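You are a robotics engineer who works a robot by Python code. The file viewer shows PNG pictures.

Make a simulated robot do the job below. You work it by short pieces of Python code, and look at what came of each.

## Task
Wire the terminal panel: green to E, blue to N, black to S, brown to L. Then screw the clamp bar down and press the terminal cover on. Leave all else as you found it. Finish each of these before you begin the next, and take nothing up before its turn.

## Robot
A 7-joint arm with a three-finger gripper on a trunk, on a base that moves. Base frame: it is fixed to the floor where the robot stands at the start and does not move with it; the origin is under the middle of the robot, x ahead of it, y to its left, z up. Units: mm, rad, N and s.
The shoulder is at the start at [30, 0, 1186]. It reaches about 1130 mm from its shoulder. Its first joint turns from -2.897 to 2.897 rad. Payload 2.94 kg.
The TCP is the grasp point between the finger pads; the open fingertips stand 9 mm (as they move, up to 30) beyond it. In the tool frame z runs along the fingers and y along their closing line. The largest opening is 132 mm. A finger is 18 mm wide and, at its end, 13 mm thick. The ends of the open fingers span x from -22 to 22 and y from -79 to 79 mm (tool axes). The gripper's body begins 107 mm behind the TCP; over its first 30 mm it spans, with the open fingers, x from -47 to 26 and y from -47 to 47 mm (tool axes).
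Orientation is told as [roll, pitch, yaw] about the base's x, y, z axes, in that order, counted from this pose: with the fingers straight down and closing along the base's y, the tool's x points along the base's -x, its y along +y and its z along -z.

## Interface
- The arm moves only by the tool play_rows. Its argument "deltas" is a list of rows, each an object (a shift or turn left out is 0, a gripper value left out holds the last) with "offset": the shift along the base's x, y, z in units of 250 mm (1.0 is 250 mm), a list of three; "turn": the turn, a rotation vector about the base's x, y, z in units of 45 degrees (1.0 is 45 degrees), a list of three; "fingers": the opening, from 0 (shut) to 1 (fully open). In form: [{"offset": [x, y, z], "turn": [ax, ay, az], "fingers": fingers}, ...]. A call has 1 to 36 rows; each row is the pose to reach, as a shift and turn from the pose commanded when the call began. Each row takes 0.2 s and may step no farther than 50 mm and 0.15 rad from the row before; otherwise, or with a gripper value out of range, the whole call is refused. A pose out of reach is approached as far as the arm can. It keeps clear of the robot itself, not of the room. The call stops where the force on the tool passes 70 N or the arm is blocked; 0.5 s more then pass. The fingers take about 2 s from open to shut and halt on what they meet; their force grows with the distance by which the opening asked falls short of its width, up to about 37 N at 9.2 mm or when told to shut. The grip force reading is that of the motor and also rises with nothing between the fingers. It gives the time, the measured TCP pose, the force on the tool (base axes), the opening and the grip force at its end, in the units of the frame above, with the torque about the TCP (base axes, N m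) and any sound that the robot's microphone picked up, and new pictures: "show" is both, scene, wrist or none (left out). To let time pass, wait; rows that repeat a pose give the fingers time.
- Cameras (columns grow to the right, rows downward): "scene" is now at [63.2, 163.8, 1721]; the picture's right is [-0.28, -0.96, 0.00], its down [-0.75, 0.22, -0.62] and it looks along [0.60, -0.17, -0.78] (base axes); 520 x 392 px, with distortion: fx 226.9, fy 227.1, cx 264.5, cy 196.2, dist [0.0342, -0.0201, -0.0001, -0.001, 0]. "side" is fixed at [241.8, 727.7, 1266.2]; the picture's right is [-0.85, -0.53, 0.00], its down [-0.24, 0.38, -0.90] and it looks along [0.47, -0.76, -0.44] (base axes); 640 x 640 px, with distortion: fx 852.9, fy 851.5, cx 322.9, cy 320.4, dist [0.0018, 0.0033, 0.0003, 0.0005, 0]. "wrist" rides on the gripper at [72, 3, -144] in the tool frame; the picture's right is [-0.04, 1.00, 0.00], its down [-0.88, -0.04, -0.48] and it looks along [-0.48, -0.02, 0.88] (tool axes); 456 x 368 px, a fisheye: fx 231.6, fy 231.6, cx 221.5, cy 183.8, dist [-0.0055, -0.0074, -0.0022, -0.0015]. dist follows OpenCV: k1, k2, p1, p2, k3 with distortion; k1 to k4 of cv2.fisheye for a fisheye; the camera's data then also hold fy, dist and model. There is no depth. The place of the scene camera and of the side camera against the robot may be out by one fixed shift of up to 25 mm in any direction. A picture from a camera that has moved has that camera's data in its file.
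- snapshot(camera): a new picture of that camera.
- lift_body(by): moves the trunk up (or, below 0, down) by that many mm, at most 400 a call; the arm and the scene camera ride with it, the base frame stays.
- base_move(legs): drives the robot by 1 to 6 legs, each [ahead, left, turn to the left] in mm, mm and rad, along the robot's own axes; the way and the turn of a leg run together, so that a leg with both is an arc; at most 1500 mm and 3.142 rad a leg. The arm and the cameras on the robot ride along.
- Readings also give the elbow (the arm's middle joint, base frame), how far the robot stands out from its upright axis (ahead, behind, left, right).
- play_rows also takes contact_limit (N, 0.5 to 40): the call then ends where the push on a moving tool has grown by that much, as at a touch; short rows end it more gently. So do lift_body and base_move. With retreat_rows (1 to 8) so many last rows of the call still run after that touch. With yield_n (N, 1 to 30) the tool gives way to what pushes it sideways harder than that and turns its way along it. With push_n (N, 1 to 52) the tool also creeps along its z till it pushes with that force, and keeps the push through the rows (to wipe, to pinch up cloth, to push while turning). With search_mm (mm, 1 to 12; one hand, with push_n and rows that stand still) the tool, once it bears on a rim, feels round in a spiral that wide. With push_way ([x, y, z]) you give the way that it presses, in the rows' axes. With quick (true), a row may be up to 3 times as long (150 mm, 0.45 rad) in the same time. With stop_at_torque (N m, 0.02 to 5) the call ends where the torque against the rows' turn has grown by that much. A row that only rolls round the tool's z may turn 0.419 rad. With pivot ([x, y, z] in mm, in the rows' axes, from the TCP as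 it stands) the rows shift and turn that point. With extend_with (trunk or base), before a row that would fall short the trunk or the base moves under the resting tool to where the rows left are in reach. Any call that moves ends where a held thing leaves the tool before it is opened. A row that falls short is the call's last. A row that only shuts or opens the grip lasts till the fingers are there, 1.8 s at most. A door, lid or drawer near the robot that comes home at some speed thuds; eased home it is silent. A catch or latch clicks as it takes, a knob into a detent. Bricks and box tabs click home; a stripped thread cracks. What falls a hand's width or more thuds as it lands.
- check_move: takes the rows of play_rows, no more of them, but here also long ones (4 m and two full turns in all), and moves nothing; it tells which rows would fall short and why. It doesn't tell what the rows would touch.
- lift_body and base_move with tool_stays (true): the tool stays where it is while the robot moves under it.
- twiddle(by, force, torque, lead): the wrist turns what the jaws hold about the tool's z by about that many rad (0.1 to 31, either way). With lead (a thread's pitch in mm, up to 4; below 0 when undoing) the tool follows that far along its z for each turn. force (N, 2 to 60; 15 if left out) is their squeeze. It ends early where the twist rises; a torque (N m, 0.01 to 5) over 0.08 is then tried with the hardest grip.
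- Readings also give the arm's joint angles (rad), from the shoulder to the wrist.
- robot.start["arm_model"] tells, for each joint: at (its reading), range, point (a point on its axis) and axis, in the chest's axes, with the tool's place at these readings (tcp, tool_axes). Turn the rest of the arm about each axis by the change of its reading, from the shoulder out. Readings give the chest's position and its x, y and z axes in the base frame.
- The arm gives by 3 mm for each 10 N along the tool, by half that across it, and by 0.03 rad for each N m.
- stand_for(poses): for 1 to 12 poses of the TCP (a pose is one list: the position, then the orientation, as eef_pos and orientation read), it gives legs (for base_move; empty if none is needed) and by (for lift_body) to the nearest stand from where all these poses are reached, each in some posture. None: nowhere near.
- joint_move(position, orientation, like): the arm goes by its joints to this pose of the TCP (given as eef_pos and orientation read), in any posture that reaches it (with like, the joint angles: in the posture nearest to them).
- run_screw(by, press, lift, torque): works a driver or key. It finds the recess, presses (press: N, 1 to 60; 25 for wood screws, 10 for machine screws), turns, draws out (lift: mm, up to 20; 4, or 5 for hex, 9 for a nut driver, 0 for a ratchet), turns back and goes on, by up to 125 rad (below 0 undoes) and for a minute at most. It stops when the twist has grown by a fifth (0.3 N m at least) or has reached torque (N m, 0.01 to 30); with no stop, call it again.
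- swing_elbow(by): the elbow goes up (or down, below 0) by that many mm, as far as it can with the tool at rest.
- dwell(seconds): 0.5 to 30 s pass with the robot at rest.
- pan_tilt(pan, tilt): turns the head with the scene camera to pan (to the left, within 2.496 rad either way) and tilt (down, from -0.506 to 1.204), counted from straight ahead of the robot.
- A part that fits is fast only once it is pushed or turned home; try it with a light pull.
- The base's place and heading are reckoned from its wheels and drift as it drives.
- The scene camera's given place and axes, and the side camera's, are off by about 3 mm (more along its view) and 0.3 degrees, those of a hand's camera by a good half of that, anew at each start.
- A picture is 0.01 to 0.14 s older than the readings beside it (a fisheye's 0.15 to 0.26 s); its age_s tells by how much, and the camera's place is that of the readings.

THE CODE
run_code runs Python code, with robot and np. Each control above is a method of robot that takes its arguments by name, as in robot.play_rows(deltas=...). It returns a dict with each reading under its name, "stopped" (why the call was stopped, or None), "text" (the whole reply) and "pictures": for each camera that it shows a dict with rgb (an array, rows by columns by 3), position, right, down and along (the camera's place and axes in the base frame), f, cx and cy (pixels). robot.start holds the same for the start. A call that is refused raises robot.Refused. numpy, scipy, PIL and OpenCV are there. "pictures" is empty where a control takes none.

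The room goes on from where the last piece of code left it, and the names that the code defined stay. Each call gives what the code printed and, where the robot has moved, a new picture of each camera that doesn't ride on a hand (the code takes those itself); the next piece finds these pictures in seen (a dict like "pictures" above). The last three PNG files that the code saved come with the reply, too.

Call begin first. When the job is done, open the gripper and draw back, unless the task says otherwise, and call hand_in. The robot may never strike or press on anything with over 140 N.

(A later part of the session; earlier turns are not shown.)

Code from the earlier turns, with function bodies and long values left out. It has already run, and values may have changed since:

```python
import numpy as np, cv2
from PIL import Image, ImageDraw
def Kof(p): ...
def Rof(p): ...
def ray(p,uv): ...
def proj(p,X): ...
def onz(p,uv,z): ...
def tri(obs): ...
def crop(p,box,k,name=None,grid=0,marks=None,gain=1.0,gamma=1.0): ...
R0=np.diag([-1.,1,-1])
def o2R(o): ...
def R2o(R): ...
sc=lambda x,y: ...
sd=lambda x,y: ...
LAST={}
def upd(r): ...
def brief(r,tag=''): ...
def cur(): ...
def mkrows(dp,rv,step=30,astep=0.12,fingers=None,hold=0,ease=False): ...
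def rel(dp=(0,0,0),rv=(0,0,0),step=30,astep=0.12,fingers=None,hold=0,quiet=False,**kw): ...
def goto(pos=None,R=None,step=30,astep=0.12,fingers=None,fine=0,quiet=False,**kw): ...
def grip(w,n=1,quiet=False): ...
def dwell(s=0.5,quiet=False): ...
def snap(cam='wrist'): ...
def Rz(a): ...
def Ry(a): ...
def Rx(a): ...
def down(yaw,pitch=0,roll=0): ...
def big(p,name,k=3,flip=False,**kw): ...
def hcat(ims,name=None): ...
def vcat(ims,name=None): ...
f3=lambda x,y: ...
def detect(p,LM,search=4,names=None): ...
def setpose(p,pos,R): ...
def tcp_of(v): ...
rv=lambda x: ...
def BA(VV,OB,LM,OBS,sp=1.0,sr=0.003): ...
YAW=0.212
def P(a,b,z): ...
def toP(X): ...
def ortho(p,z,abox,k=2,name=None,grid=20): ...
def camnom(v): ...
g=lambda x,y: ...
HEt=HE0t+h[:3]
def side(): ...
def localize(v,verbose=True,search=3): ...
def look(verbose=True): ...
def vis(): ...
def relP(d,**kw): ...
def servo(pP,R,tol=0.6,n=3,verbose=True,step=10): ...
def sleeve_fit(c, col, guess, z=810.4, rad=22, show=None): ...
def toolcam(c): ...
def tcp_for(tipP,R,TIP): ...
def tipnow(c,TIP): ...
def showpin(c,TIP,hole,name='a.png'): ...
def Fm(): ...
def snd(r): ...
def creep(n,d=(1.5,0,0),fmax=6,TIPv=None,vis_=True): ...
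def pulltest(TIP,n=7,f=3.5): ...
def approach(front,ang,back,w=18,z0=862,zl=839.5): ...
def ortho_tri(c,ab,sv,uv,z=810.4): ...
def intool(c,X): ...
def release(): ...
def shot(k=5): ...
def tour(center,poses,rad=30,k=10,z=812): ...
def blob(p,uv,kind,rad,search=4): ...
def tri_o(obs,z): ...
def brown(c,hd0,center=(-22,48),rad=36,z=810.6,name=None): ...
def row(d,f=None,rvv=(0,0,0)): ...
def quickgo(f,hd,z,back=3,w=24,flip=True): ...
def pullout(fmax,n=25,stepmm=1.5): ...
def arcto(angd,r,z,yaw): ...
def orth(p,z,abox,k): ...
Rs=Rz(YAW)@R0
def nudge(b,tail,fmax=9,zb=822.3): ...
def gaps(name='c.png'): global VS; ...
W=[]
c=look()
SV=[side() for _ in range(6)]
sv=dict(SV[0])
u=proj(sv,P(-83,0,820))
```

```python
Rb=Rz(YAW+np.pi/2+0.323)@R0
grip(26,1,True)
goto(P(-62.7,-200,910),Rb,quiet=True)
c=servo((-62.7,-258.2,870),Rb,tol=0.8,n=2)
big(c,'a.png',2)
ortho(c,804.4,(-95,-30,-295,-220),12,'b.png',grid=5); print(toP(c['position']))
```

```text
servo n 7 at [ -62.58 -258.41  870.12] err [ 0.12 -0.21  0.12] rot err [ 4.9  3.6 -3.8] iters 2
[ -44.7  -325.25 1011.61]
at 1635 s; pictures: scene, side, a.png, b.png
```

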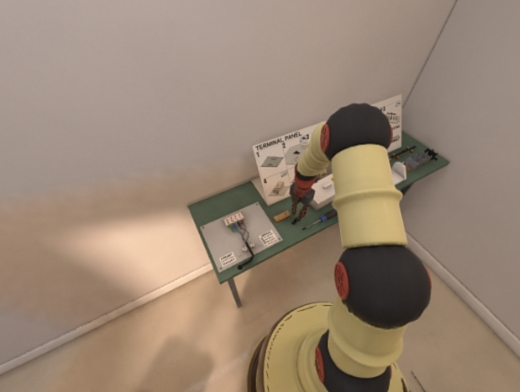

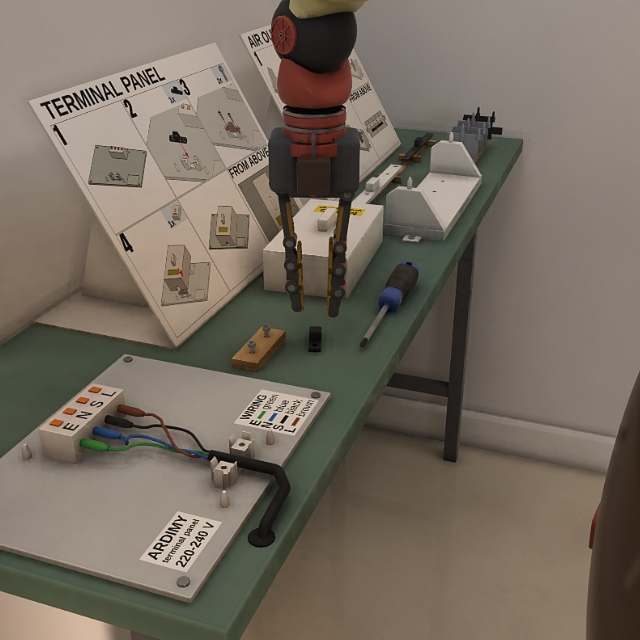

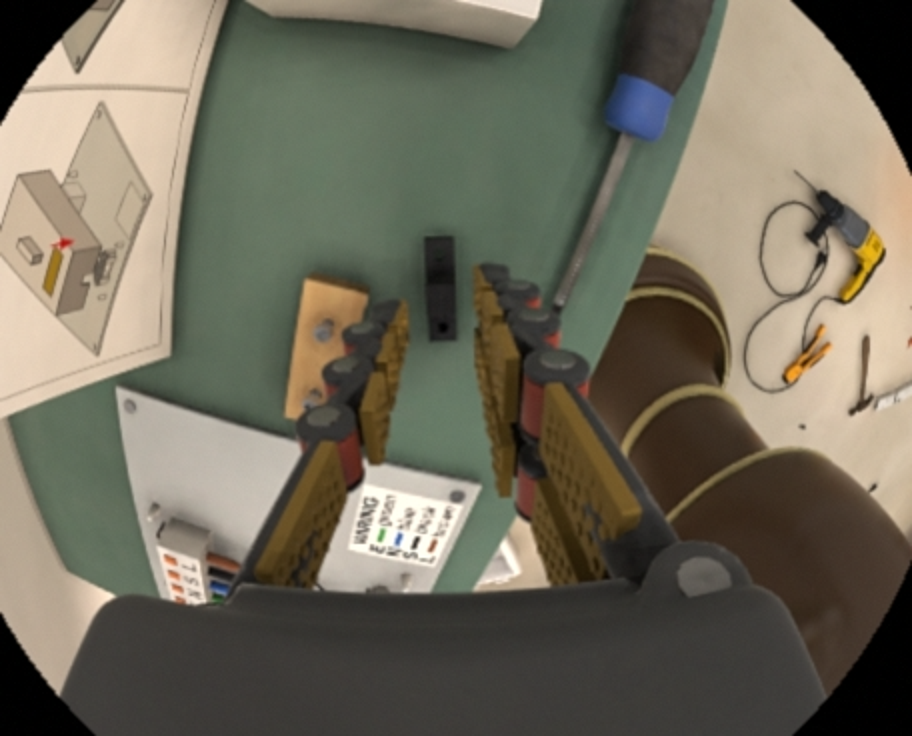

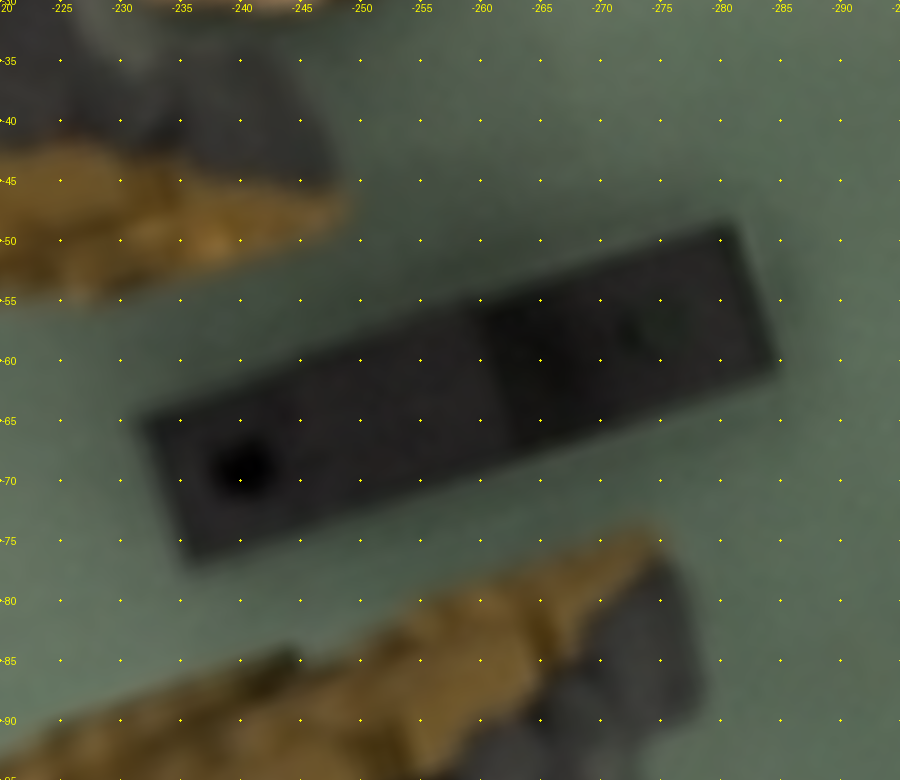

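```python
Rb=Rz(YAW+np.pi/2+0.317)@R0
c=servo((-62.5,-257.9,836.3),Rb,tol=0.6,n=4,step=6); print(Fm())
grip(18,1); grip(0,2); print(Fm())
c=look(); cg=c
rel((0,0,25),step=4); dwell(.5,True); print(Fm())
c=look(); sv=side()
u=proj(sv,c['T'][0]+[0,0,-25]); hcat([crop(sv,(u[0]-30,u[1]-40,u[0]+30,u[1]+40),10,gain=1.8),crop(c,(190,120,250,200),10,gain=2)],'a.png')
```

```text
servo n 4 at [ -63.04 -257.79  835.88] err [-0.54  0.11 -0.42] rot err [ 3.5 -0.1 -0.5] iters 4
[ 0.01 -0.28 -0.05]
 t 1641.7 pos [698.5, -1.1, 836.8] ori [0.003, 0.002, 2.092] F [-0.6, -0.7, -0.3] T [0.02, -0.01, 0.0] w 17.6 gf 0.0 stop None ['mean force: [0.01, -0.09, 0.0]', "joints allow a turn about the tool's z of: [5.236, -0.524]"]
 t 1643.1 pos [698.4, -1.1, 836.3] ori [0.003, 0.0, 2.092] F [-1.1, -0.5, 0.8] T [-0.05, 0.02, -0.03] w 13.9 gf 37.0 stop None ['mean force: [-0.18, -0.06, -0.1]', "joints allow a turn about the tool's z of: [5.236, -0.524]"]
[ 0.17 -0.03  0.48]
loc n 4 tcp(panel) [ -62.91 -257.91  836.13] ori [   2.9    2.3 1880.5] corr [-0.22 -0.22 -0.38 -0.22 -0.25  0.33] vs read [-0.31  0.24 -0.17]
 t 1645.3 pos [698.3, -1.1, 861.5] ori [0.005, 0.0, 2.092] F [0.3, -0.4, -0.6] T [0.0, -0.04, -0.01] w 13.9 gf 37.7 stop None ["joints allow a turn about the tool's z of: [5.236, -0.524]"]
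[-0.03 -0.43 -0.16]
loc n 6 tcp(panel) [ -61.96 -258.03  859.81] ori [   4.8    0.1 1881.8] corr [-0.28 -0.7  -0.49 -0.49 -0.59  0.92] vs read [ 0.74  0.1  -1.39]
at 1646 s; pictures: scene, side, a.png
```

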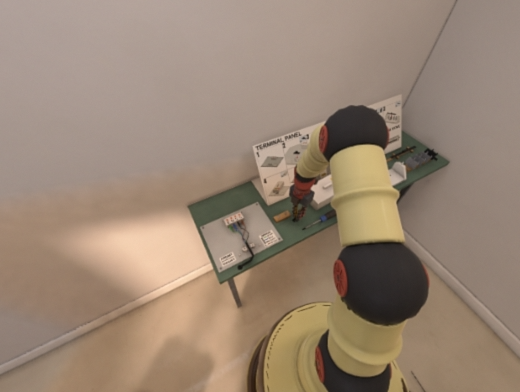

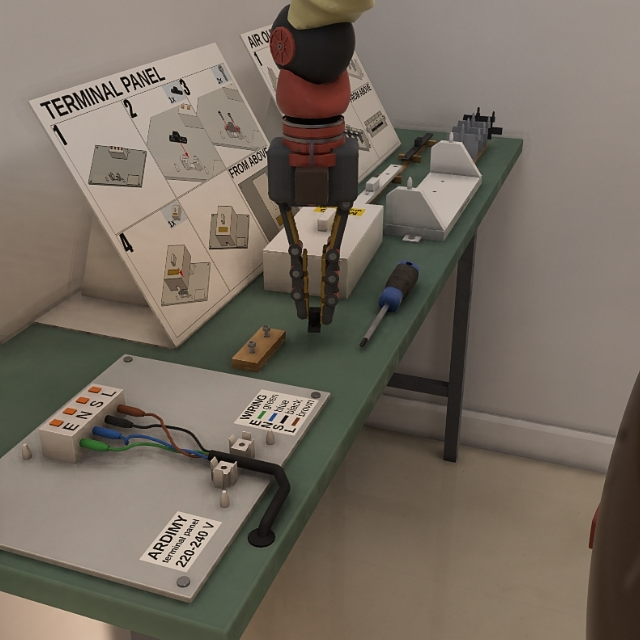

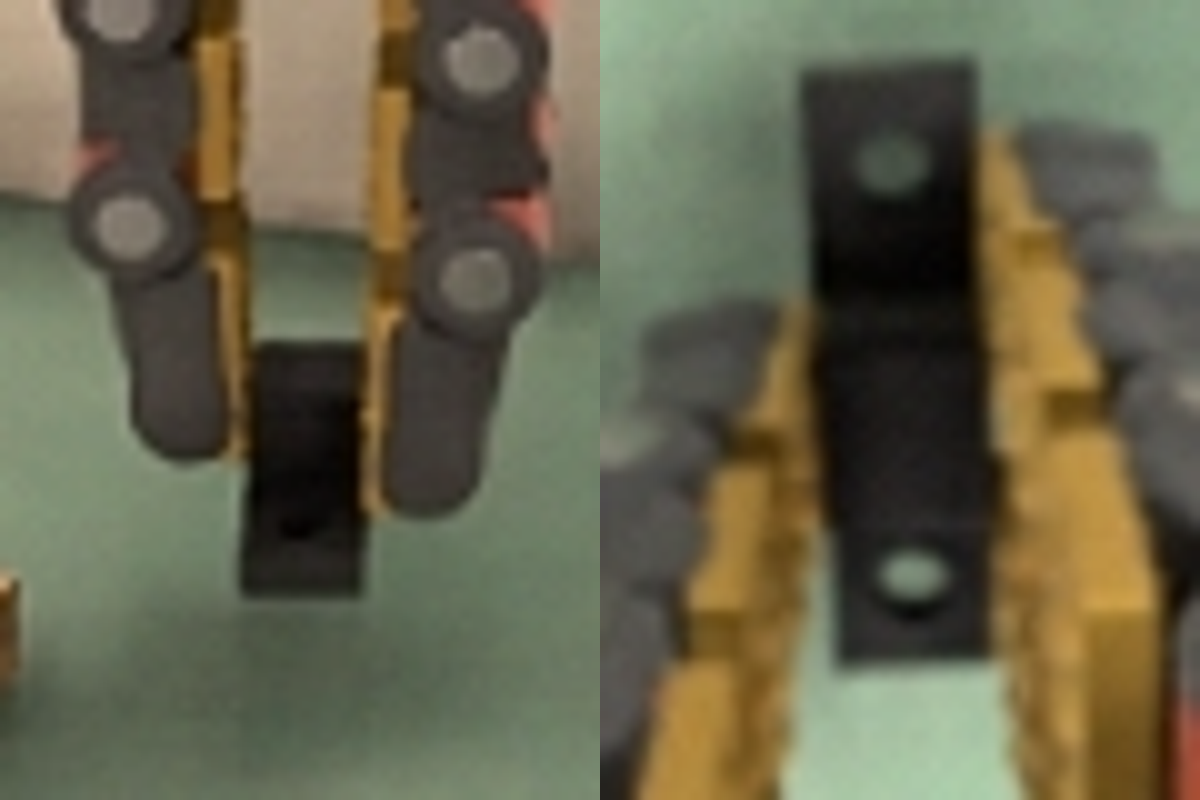

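```python
tc=toolcam(c)
H=[onz(tc,uv,33.7) for uv in [(218.7,135.8),(220.8,177.0)]]; print(H, np.linalg.norm(H[0]-H[1]))
BC=(H[0]+H[1])/2; BC[2]=35.7; d=H[0]-H[1]; dy=np.arctan2(d[1],d[0]); print(BC,dy)
Rp=Rz(YAW+np.pi/2+dy)@R0
print((Rp@d)@Rz(YAW))
goto(P(-62,-258,890),None,quiet=True)
t=tcp_for((-83.2,0.1,833),Rp,BC); print(t)
goto(P(t[0],t[1],890),Rp,quiet=True,step=20)
c=servo(t,Rp,tol=0.5,n=4,step=6); sv=side()
u=proj(sv,P(-83,0,830)); hcat([crop(sv,(u[0]-40,u[1]-45,u[0]+40,u[1]+35),10,gain=1.5),crop(c,(185,115,255,195),10,gain=1.5)],'a.png')
```

```text
[array([17.83,  0.15, 33.7 ]), array([-18.38,   0.27,  33.7 ])] 36.21556852569267
[-0.27  0.21 35.7 ] -0.003332566642887736
[ -0.   -36.22   0.  ]
[-82.99  -0.17 868.7 ]
servo n 8 at [-83.38  -0.22 868.36] err [-0.4  -0.05 -0.34] rot err [ 2.8  2.6 -2.3] iters 4
at 1656 s; pictures: scene, side, a.png
```

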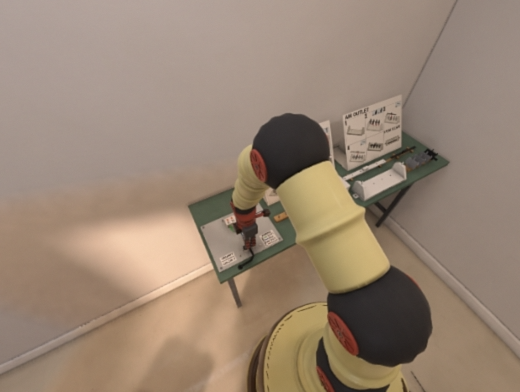

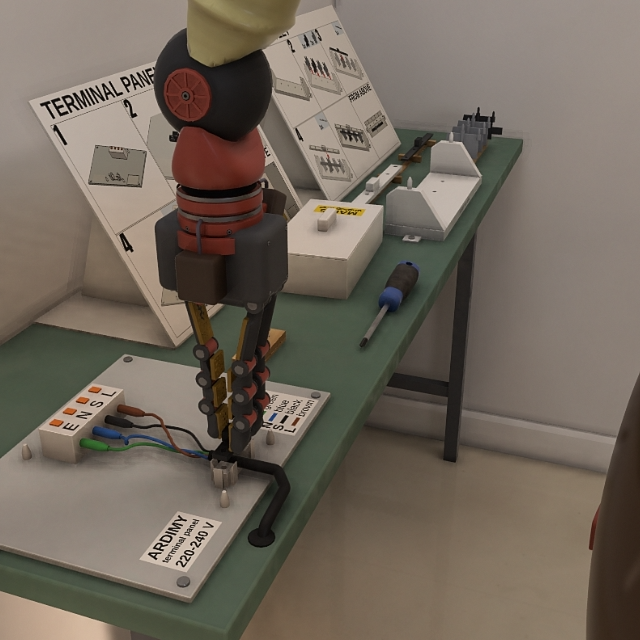

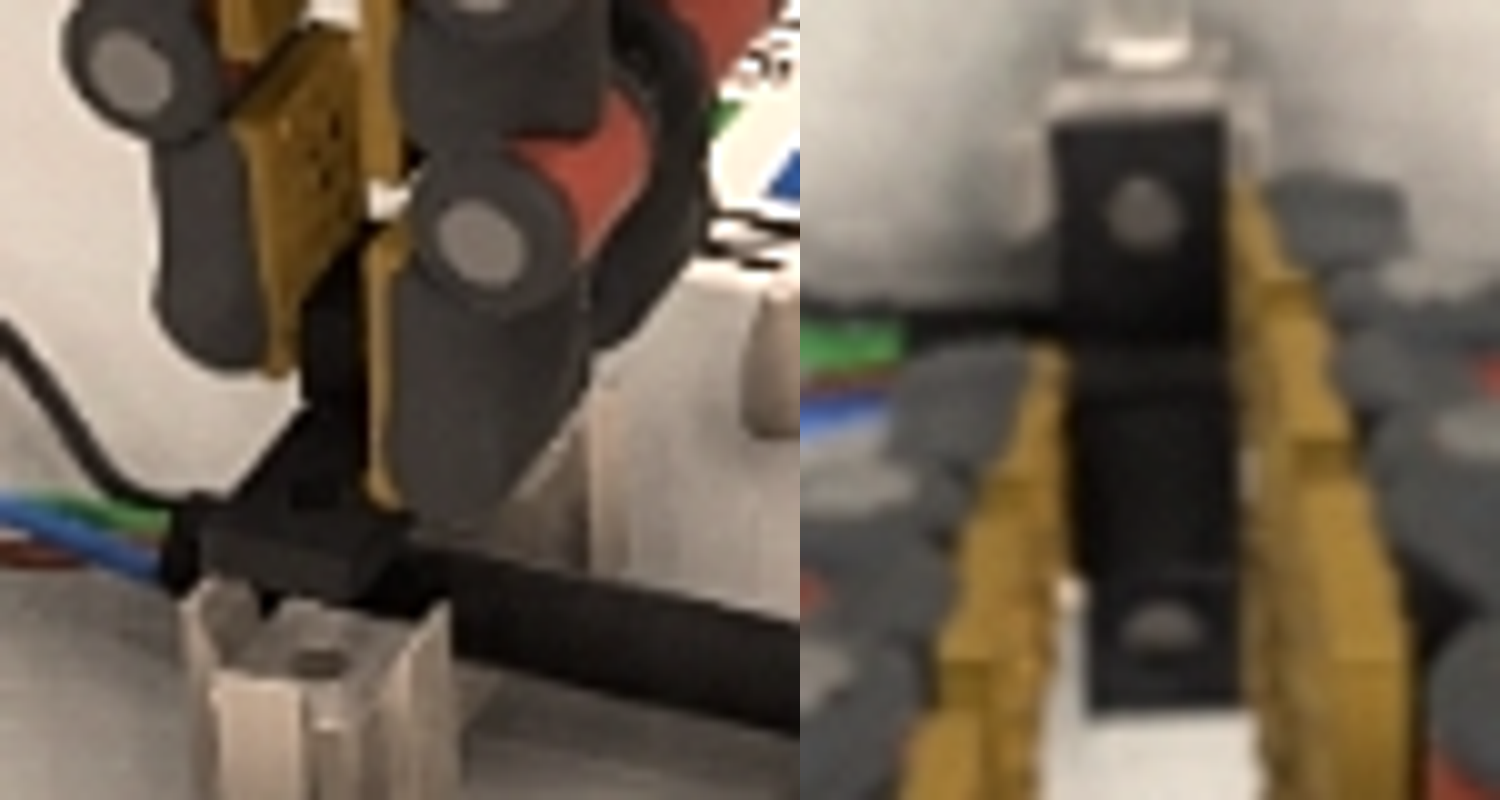

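```python
c=servo(t+[0,0,-7],Rp,tol=0.4,n=4,step=2); print(Fm())
for i in range(10):
    r=rel((0,0,-1.0),quiet=True); s_=snd(r); F=Fm(); c=look(False); print(tipnow(c,BC),F,s_+snd(LAST))
    if F[2]>4 or np.abs(F[:2]).max()>5: break
sv=side()
u=proj(sv,P(-83,0,825)); hcat([crop(sv,(u[0]-40,u[1]-45,u[0]+40,u[1]+35),10,gain=1.5),crop(c,(185,115,255,195),10,gain=1.5)],'a.png')
```

```text
servo n 9 at [-82.32  -0.6  861.15] err [ 0.67 -0.43 -0.55] rot err [ 3.6  0.3 -2.6] iters 4
[0.01 0.1  0.28]
[-82.29   0.82 825.15] [ 0.35 -0.14 -0.31] []
[-83.08   0.04 824.48] [-0.22 -0.01 -0.34] []
[-83.13   0.33 823.65] [ 0.22 -0.16  0.4 ] []
[-82.96   0.25 822.02] [ 0.24  0.07 -0.8 ] []
[-82.94   0.2  822.07] [-0.11  0.23  0.02] []
[-82.43   0.81 820.01] [-1.52 -0.87  0.55] []
[-82.41   0.81 819.97] [-2.31  0.58  1.66] []
[-82.41   0.8  820.07] [-3.96  1.21  7.28] []
at 1669 s; pictures: scene, side, a.png
```

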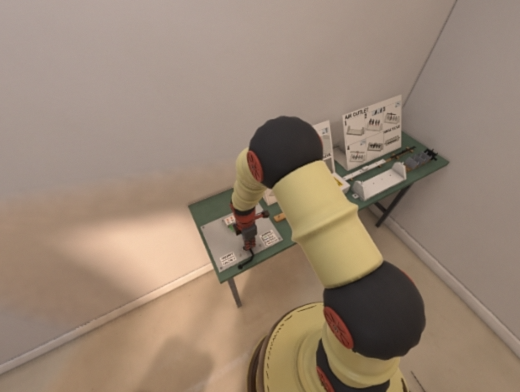

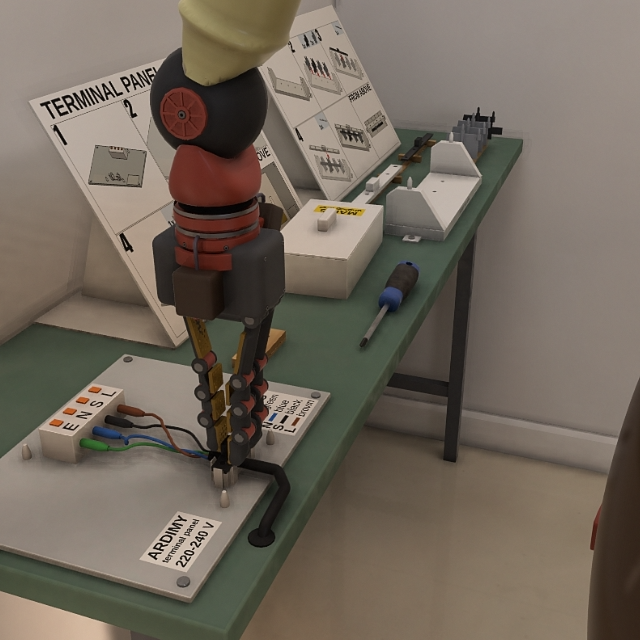

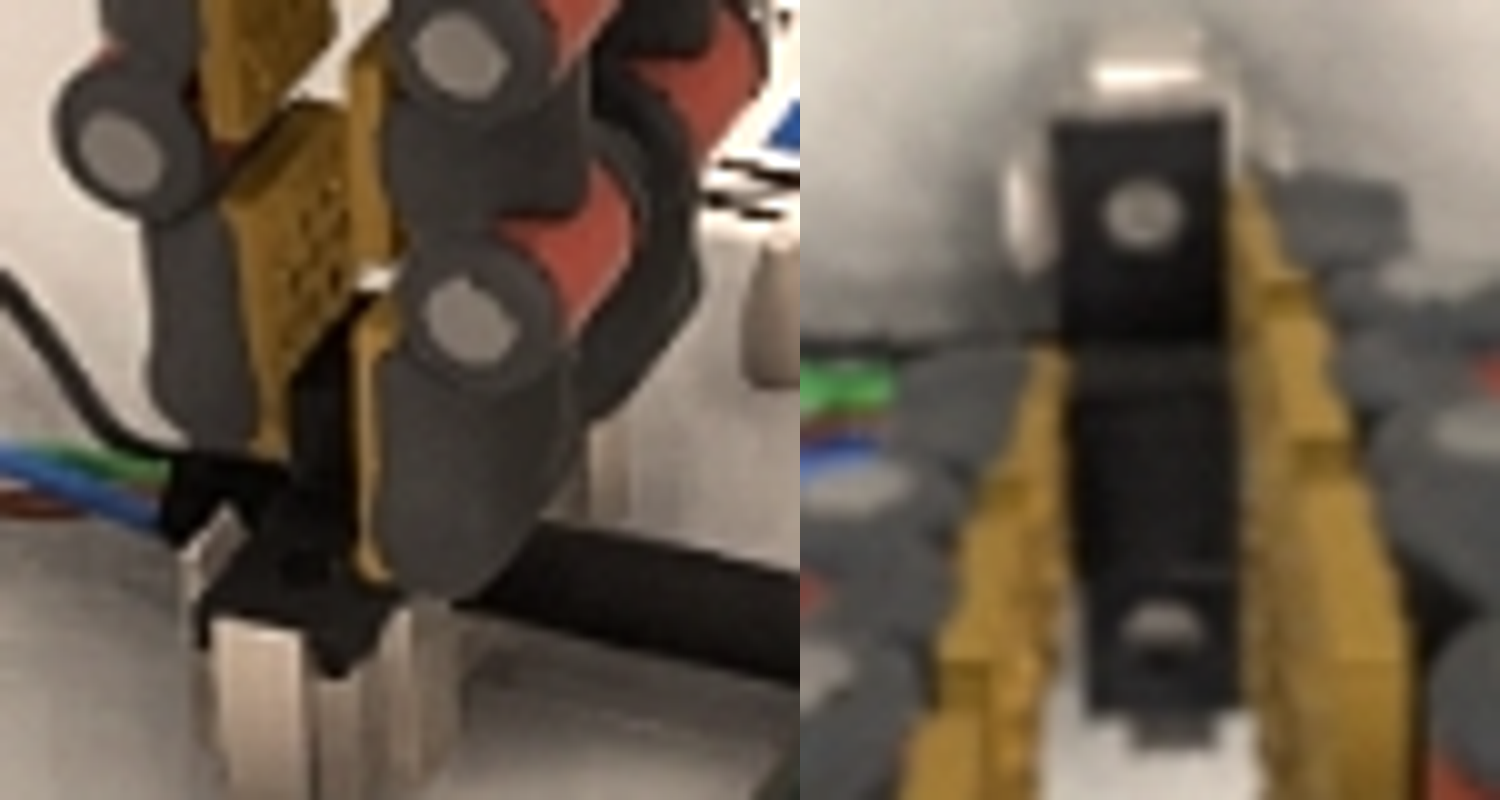

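```python
rel((0,0,3.0),step=1,quiet=True); print(Fm())
for k in range(6):
    c=look(False); e=np.array([-83.2,0.1,821.2])-tipnow(c,BC); print(tipnow(c,BC))
    if np.abs(e[:2]).max()<0.3: break
    relP((e[0]*0.8,e[1]*0.8,e[2]*0.5),quiet=True); dwell(.5,True)
for i in range(6):
    r=rel((0,0,-0.8),quiet=True); F=Fm(); c=look(False); print(tipnow(c,BC),F)
    if F[2]>1.5 or np.abs(F[:2]).max()>5: break
```

```text
[0.03 0.01 0.06]
[-83.1   -0.04 821.46]
[-83.44   0.31 821.14] [ 0.23 -0.18 -0.2 ]
[-83.05   0.42 820.15] [-0.23 -0.35  1.86]
at 1673 s; pictures: scene, side
```

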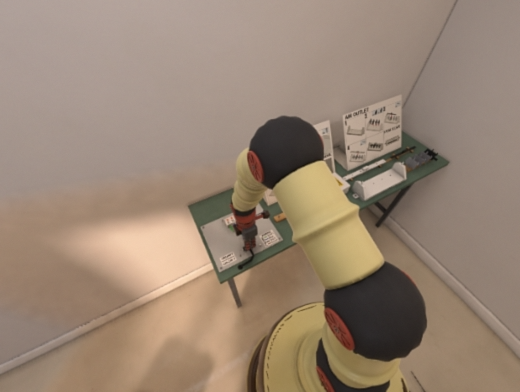

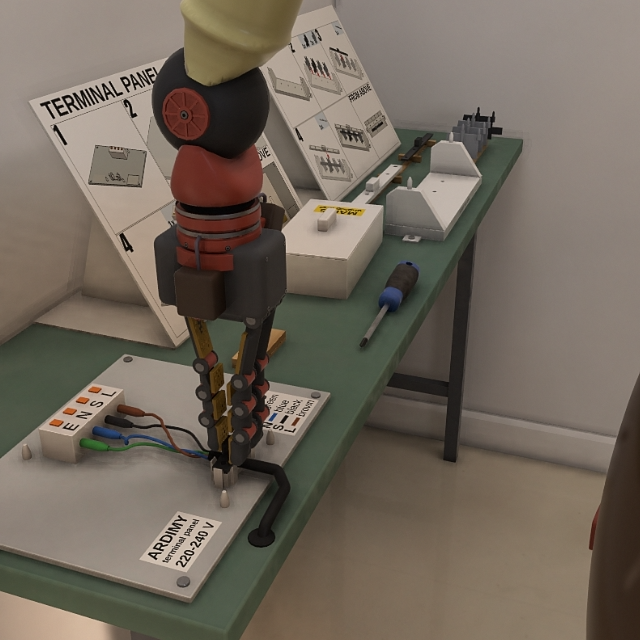

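```python
grip(19,1); grip(28,1); rel((0,0,25),step=4); grip(90,1,True)
def topview(a,b,z,zc=868,box=(-22,22,-40,40),k=16,n=4,R=None,gain=1.6,name='a.png'):
    R=Rs if R is None else R
    off=(R@HEt)@Rz(YAW); vs=[]
    for da,db in [(0,0),(2.3,1.4),(-1.5,2.7),(1.1,-2.2),(-2.6,-1.2)][:n]:
        goto(P(a-off[0]+da,b-off[1]+db,zc),R,quiet=True); dwell(.6,True); vs.append(look(False))
    im=np.mean([orth(v,z,(a+box[0],a+box[1],b+box[2],b+box[3]),k) for v in vs],0)
    im=Image.fromarray(np.clip(255*(im*gain/255)**0.7,0,255).astype(np.uint8)); d=ImageDraw.Draw(im)
    for aa in range(int(np.ceil((a+box[0])/5))*5,int(a+box[1])+1,5):
        d.text((2,(a+box[1]-aa)*k-5),str(aa),fill=(255,255,0))
        for bb in range(int(np.ceil((b+box[2])/5))*5,int(b+box[3])+1,5):
            x,y=(b+box[3]-bb)*k,(a+box[1]-aa)*k; d.ellipse([x-1,y-1,x+1,y+1],fill=(255,255,0))
            d.text((x-8,2),str(bb),fill=(255,255,0))
    if name: im.save(name)
    return vs
goto(P(-40,0,900),Rs,quiet=True)
vs=topview(-83,0,824.4,zc=880,gain=1.0)
sv=side(); u=proj(sv,P(-83,0,820)); crop(sv,(u[0]-35,u[1]-35,u[0]+35,u[1]+35),14,'c.png',gain=1.6)
```

```text
t 1673.9 pos [623.0, 246.9, 855.1] ori [0.003, 0.002, 1.783] F [-0.2, 0.5, -0.6] T [0.0, 0.02, -0.02] w 19.0 gf 0.0 stop None ['mean force: [-0.01, -0.18, 1.6]', "joints allow a turn about the tool's z of: [4.538, -1.396]"]
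 t 1675.1 pos [623.7, 246.5, 855.8] ori [0.005, 0.004, 1.783] F [0.0, -0.2, 0.9] T [-0.01, 0.0, 0.0] w 28.0 gf 0.0 stop None ['mean force: [-0.05, -0.11, 0.1]', "joints allow a turn about the tool's z of: [4.538, -1.396]"]
 t 1676.8 pos [624.4, 248.2, 881.0] ori [0.003, 0.004, 1.783] F [-0.6, 0.9, 0.0] T [0.01, -0.02, 0.01] w 28.0 gf 0.1 stop None ["joints allow a turn about the tool's z of: [4.538, -1.396]"]
at 1687 s; pictures: scene, side, a.png, c.png
```

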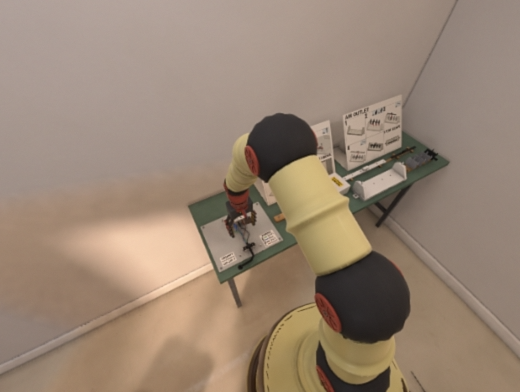

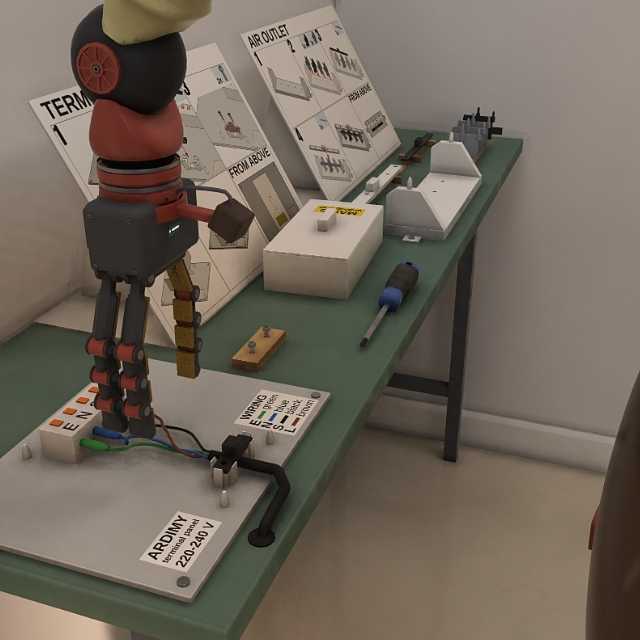

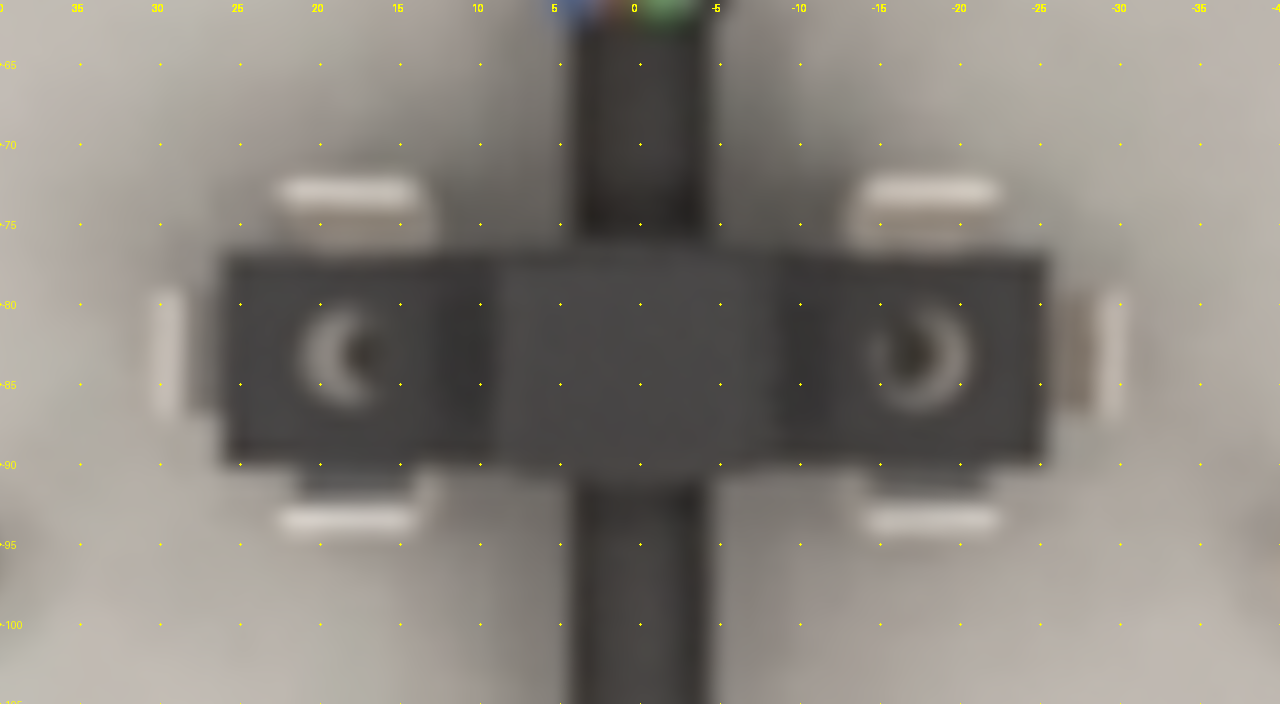

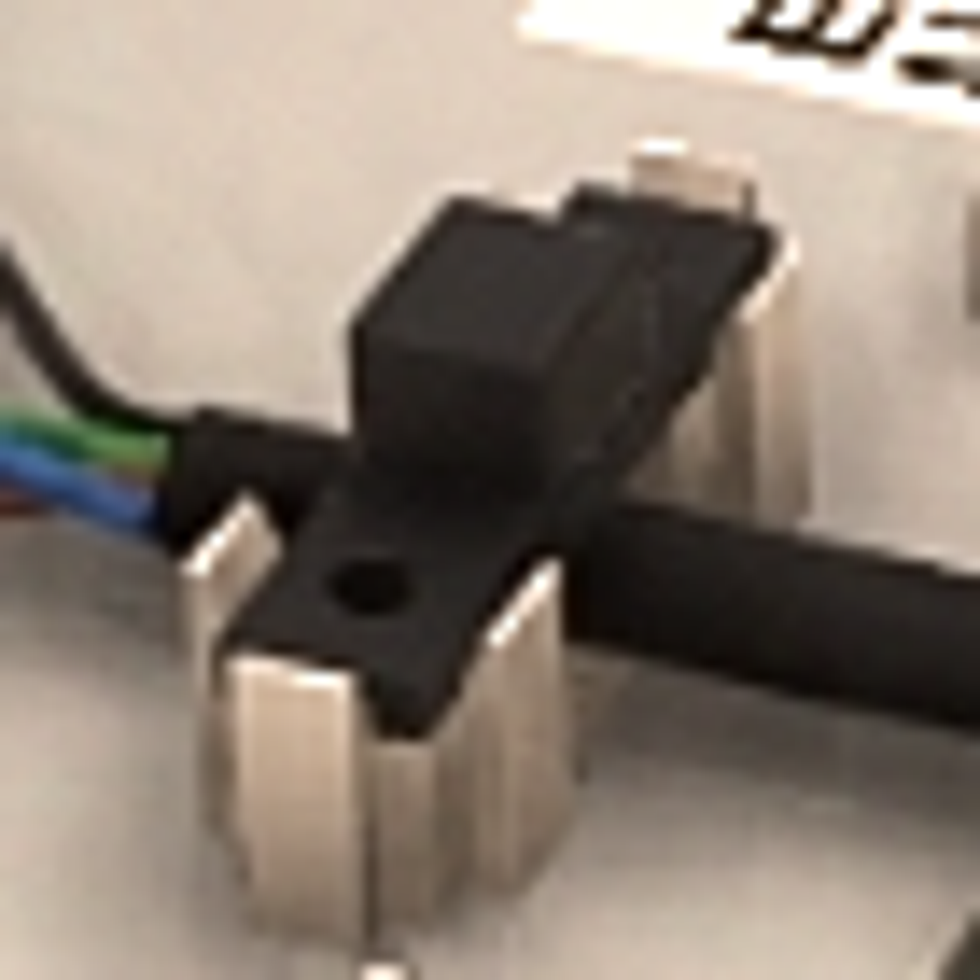

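```python
goto(P(-30,-100,905),Rs,quiet=True)
R9=Rz(YAW+np.pi/2)@R0
goto(P(-13,-140,890),R9,quiet=True)
vs=topview(-13,-211,824,zc=870,R=R9,box=(-20,20,-42,42),gain=1.1)
print([len(v['obs']) for v in vs],toP(vs[0]['position']))
goto(P(-13,-140,920),R9,quiet=True); dwell(.5,True)
def sideavg(n=6):
    SV=[side() for _ in range(n)]; sv=dict(SV[0]); sv['rgb']=np.mean([s['rgb'] for s in SV],0).astype(np.uint8); return sv
sv=sideavg(); u=proj(sv,P(-13,-211,815)); crop(sv,(u[0]-30,u[1]-28,u[0]+30,u[1]+28),18,'c.png',gain=1.5,grid=5,marks=proj(sv,[P(-13,b,z) for b in (-190,-231) for z in (800.4,810.4,820,825)]))
```

```text
[6, 6, 5, 5] [ -13.37 -210.54 1011.69]
at 1697 s; pictures: scene, side, a.png, c.png
```

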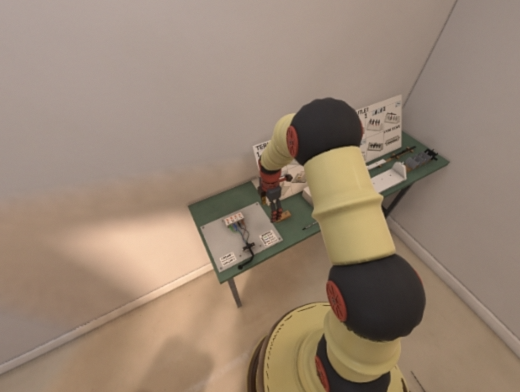

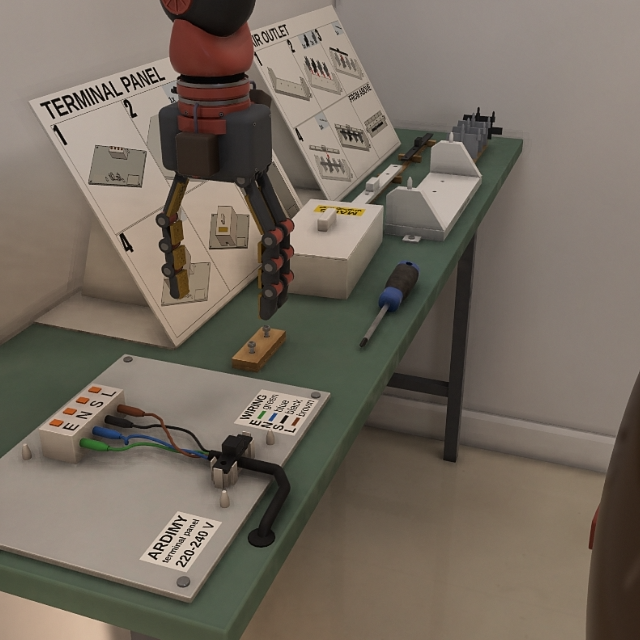

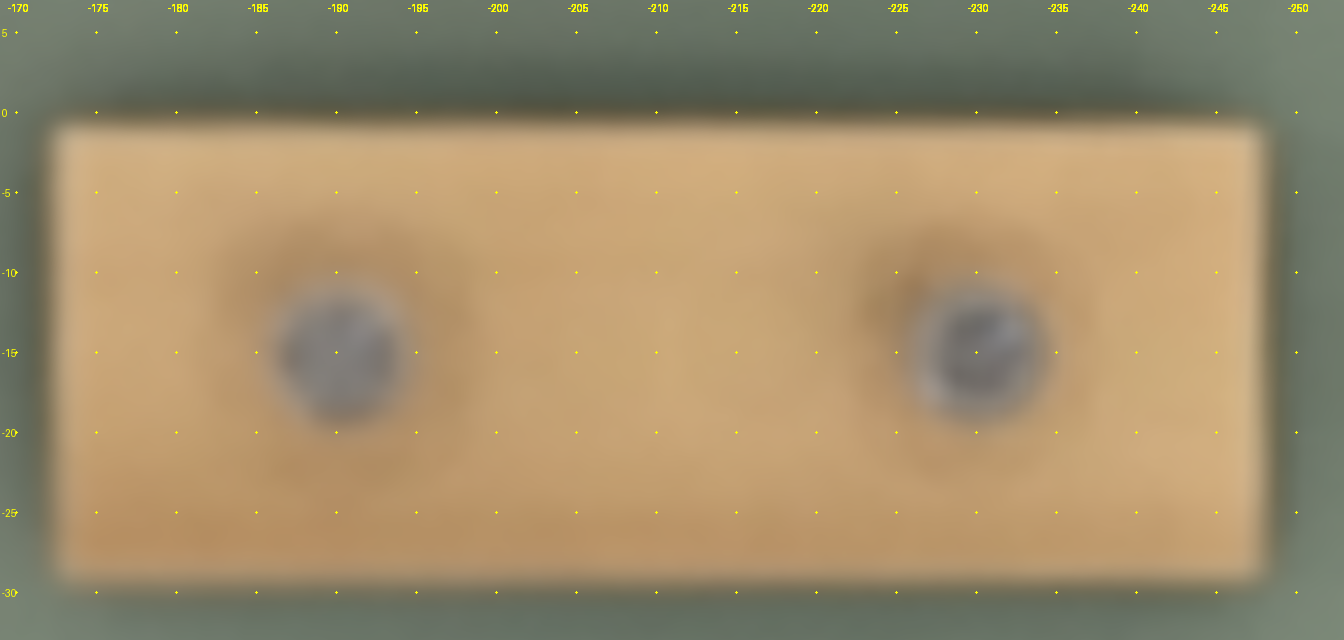

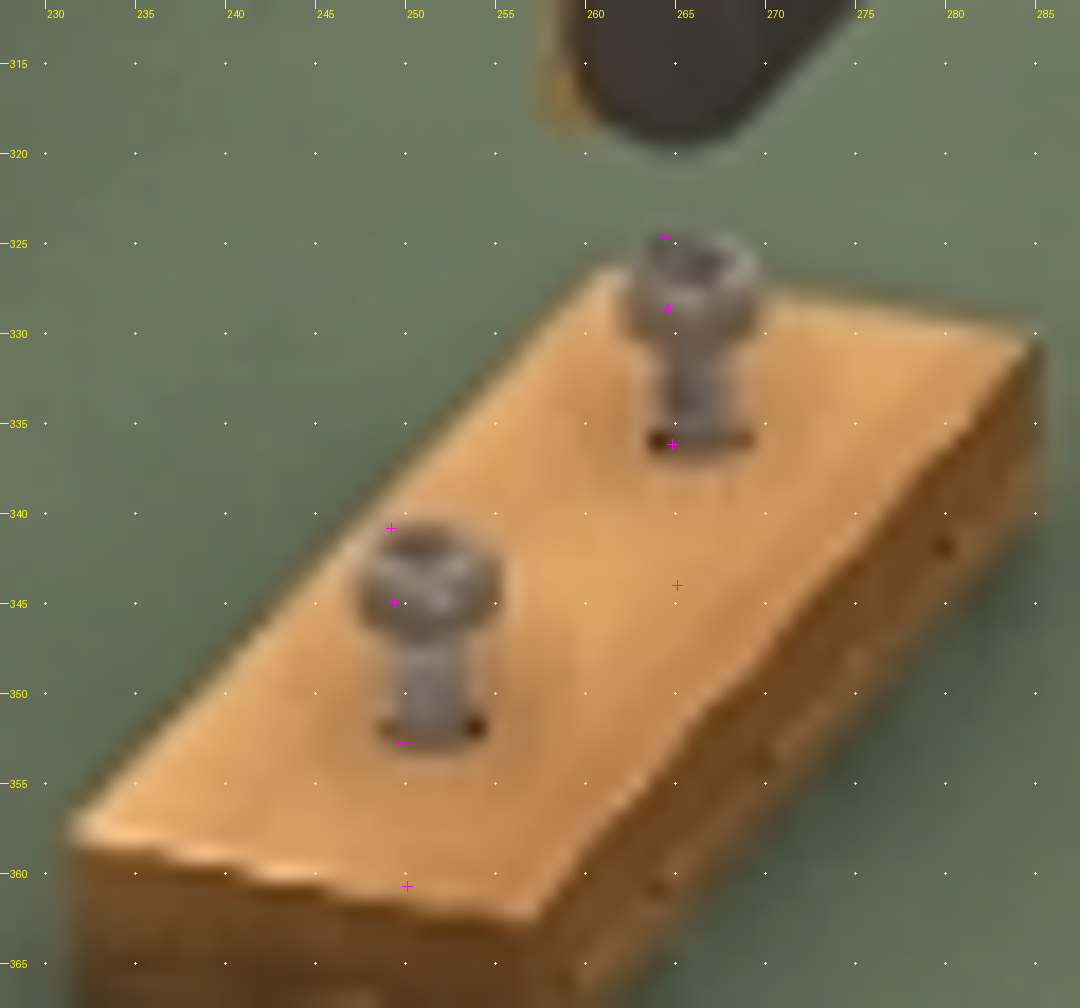

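```python
def pickscrew(b):
    grip(19,1,True)
    t=tcp_for((-15,b,818.0),R9,np.array([6.5,0.25,28.4]))
    goto(P(t[0],t[1],880),R9,quiet=True)
    servo(t+[0,0,10],R9,tol=0.6,n=2,step=6)
    c=servo(t,R9,tol=0.45,n=5,step=3); print(Fm())
    sv=side(); u=proj(sv,P(-15,b,821)); w=proj(c,P(-15,b,821))
    hcat([crop(sv,(u[0]-25,u[1]-25,u[0]+25,u[1]+25),14,gain=1.6,marks=proj(sv,[P(-15,b,821)])),crop(c,(w[0]-25,w[1]-25,w[0]+25,w[1]+25),14,gain=1.5,marks=[w])],'a.png')
    return c
c=pickscrew(-190.3)
```

```text
servo n 1 at [ -13.56 -183.67  855.07] err [ 1.19  0.13 -1.33] rot err [4.1 4.4 3.9] iters 2
servo n 3 at [ -13.92 -184.5   846.82] err [ 0.83 -0.7   0.42] rot err [-4.5 -0.2 -5.3] iters 5
[ 0.46 -0.13 -0.35]
at 1710 s; pictures: scene, side, a.png
```

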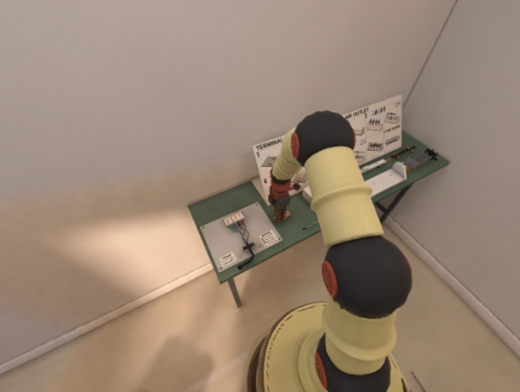

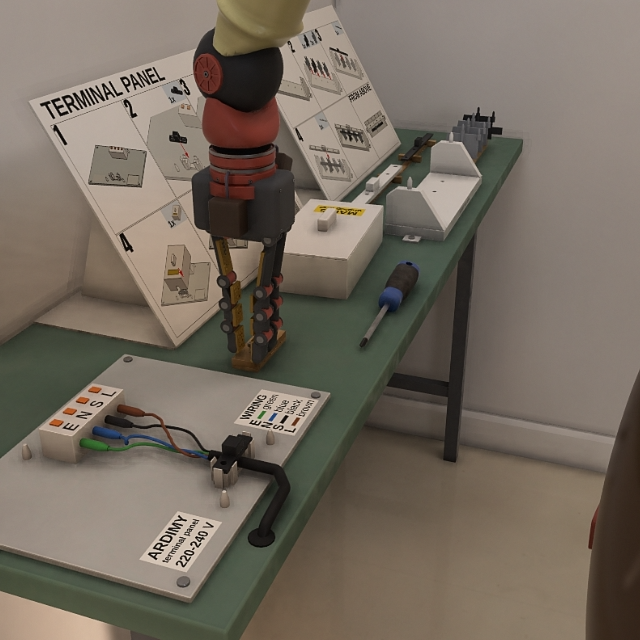

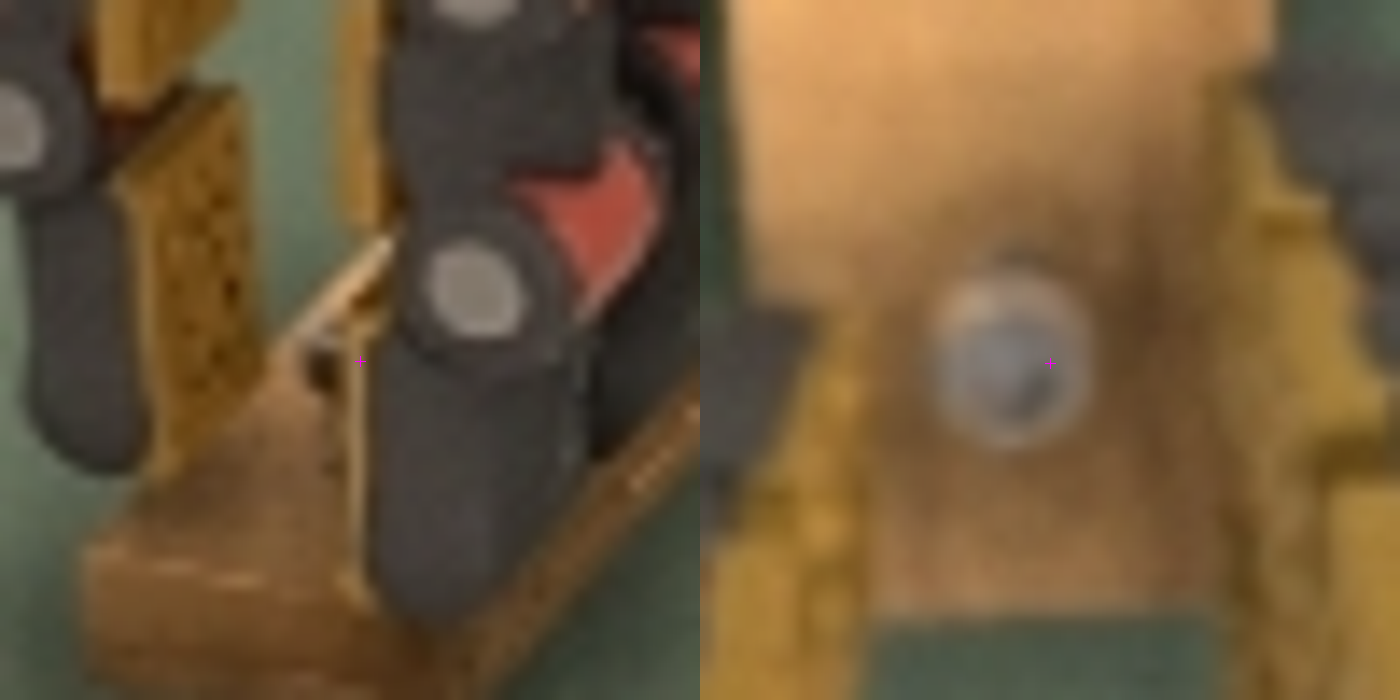

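```python
def headpx(c,uv0,r=9):
    im=c['rgb'].astype(float); x0,y0=int(round(uv0[0])),int(round(uv0[1]))
    sub=im[y0-r:y0+r+1,x0-r:x0+r+1]; g=(sub[...,2]/(sub[...,0]+1))
    m=np.clip((g-0.62)/0.18,0,1)*(sub.mean(2)>60)
    Y,X=np.mgrid[-r:r+1,-r:r+1]; cx=cy=0
    for _ in range(6):
        w=m*((X-cx)**2+(Y-cy)**2<7.2**2); cx,cy=(w*X).sum()/w.sum(),(w*Y).sum()/w.sum()
    return np.array([x0+cx,y0+cy]),w.sum()
def centrehead(zt=24.3,tgt=(6.5,0.25)):
    for i in range(6):
        c=snap(); tc=toolcam(c); uv,s=headpx(c,proj(tc,np.array([tgt[0],tgt[1],zt]))); h=onz(tc,uv,zt); print(uv,s,h,toP(cur()[0]))
        e=np.array([h[0]-tgt[0],h[1]-tgt[1],0])
        if np.abs(e).max()<0.45: break
        rel(cur()[1]@e*0.9,quiet=True); dwell(.6,True)
    crop(c,(uv[0]-25,uv[1]-25,uv[0]+25,uv[1]+25),14,'a.png',gain=1.5,marks=[uv])
centrehead()
```

```text
[217.82 153.19] 77.93659240350796 [ 6.81 -0.92 24.3 ] [ -15.74 -183.03  844.8 ]
[218.72 154.22] 90.82855279234464 [ 5.94 -0.27 24.3 ] [ -15.35 -184.04  845.7 ]
[218.63 154.17] 92.2790013411787 [ 5.98 -0.33 24.3 ] [ -15.35 -184.04  845.7 ]
[218.51 153.43] 69.727953012981 [ 6.59 -0.4  24.3 ] [ -15.1  -183.37  845.7 ]
[220.81 153.39] 80.47122269291023 [ 6.55  1.36 24.3 ] [ -14.75 -184.57  845.2 ]
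[218.97 154.07] 97.7329656702428 [ 6.05 -0.07 24.3 ] [ -14.07 -182.88  846.3 ]
at 1716 s; pictures: scene, side, a.png
```

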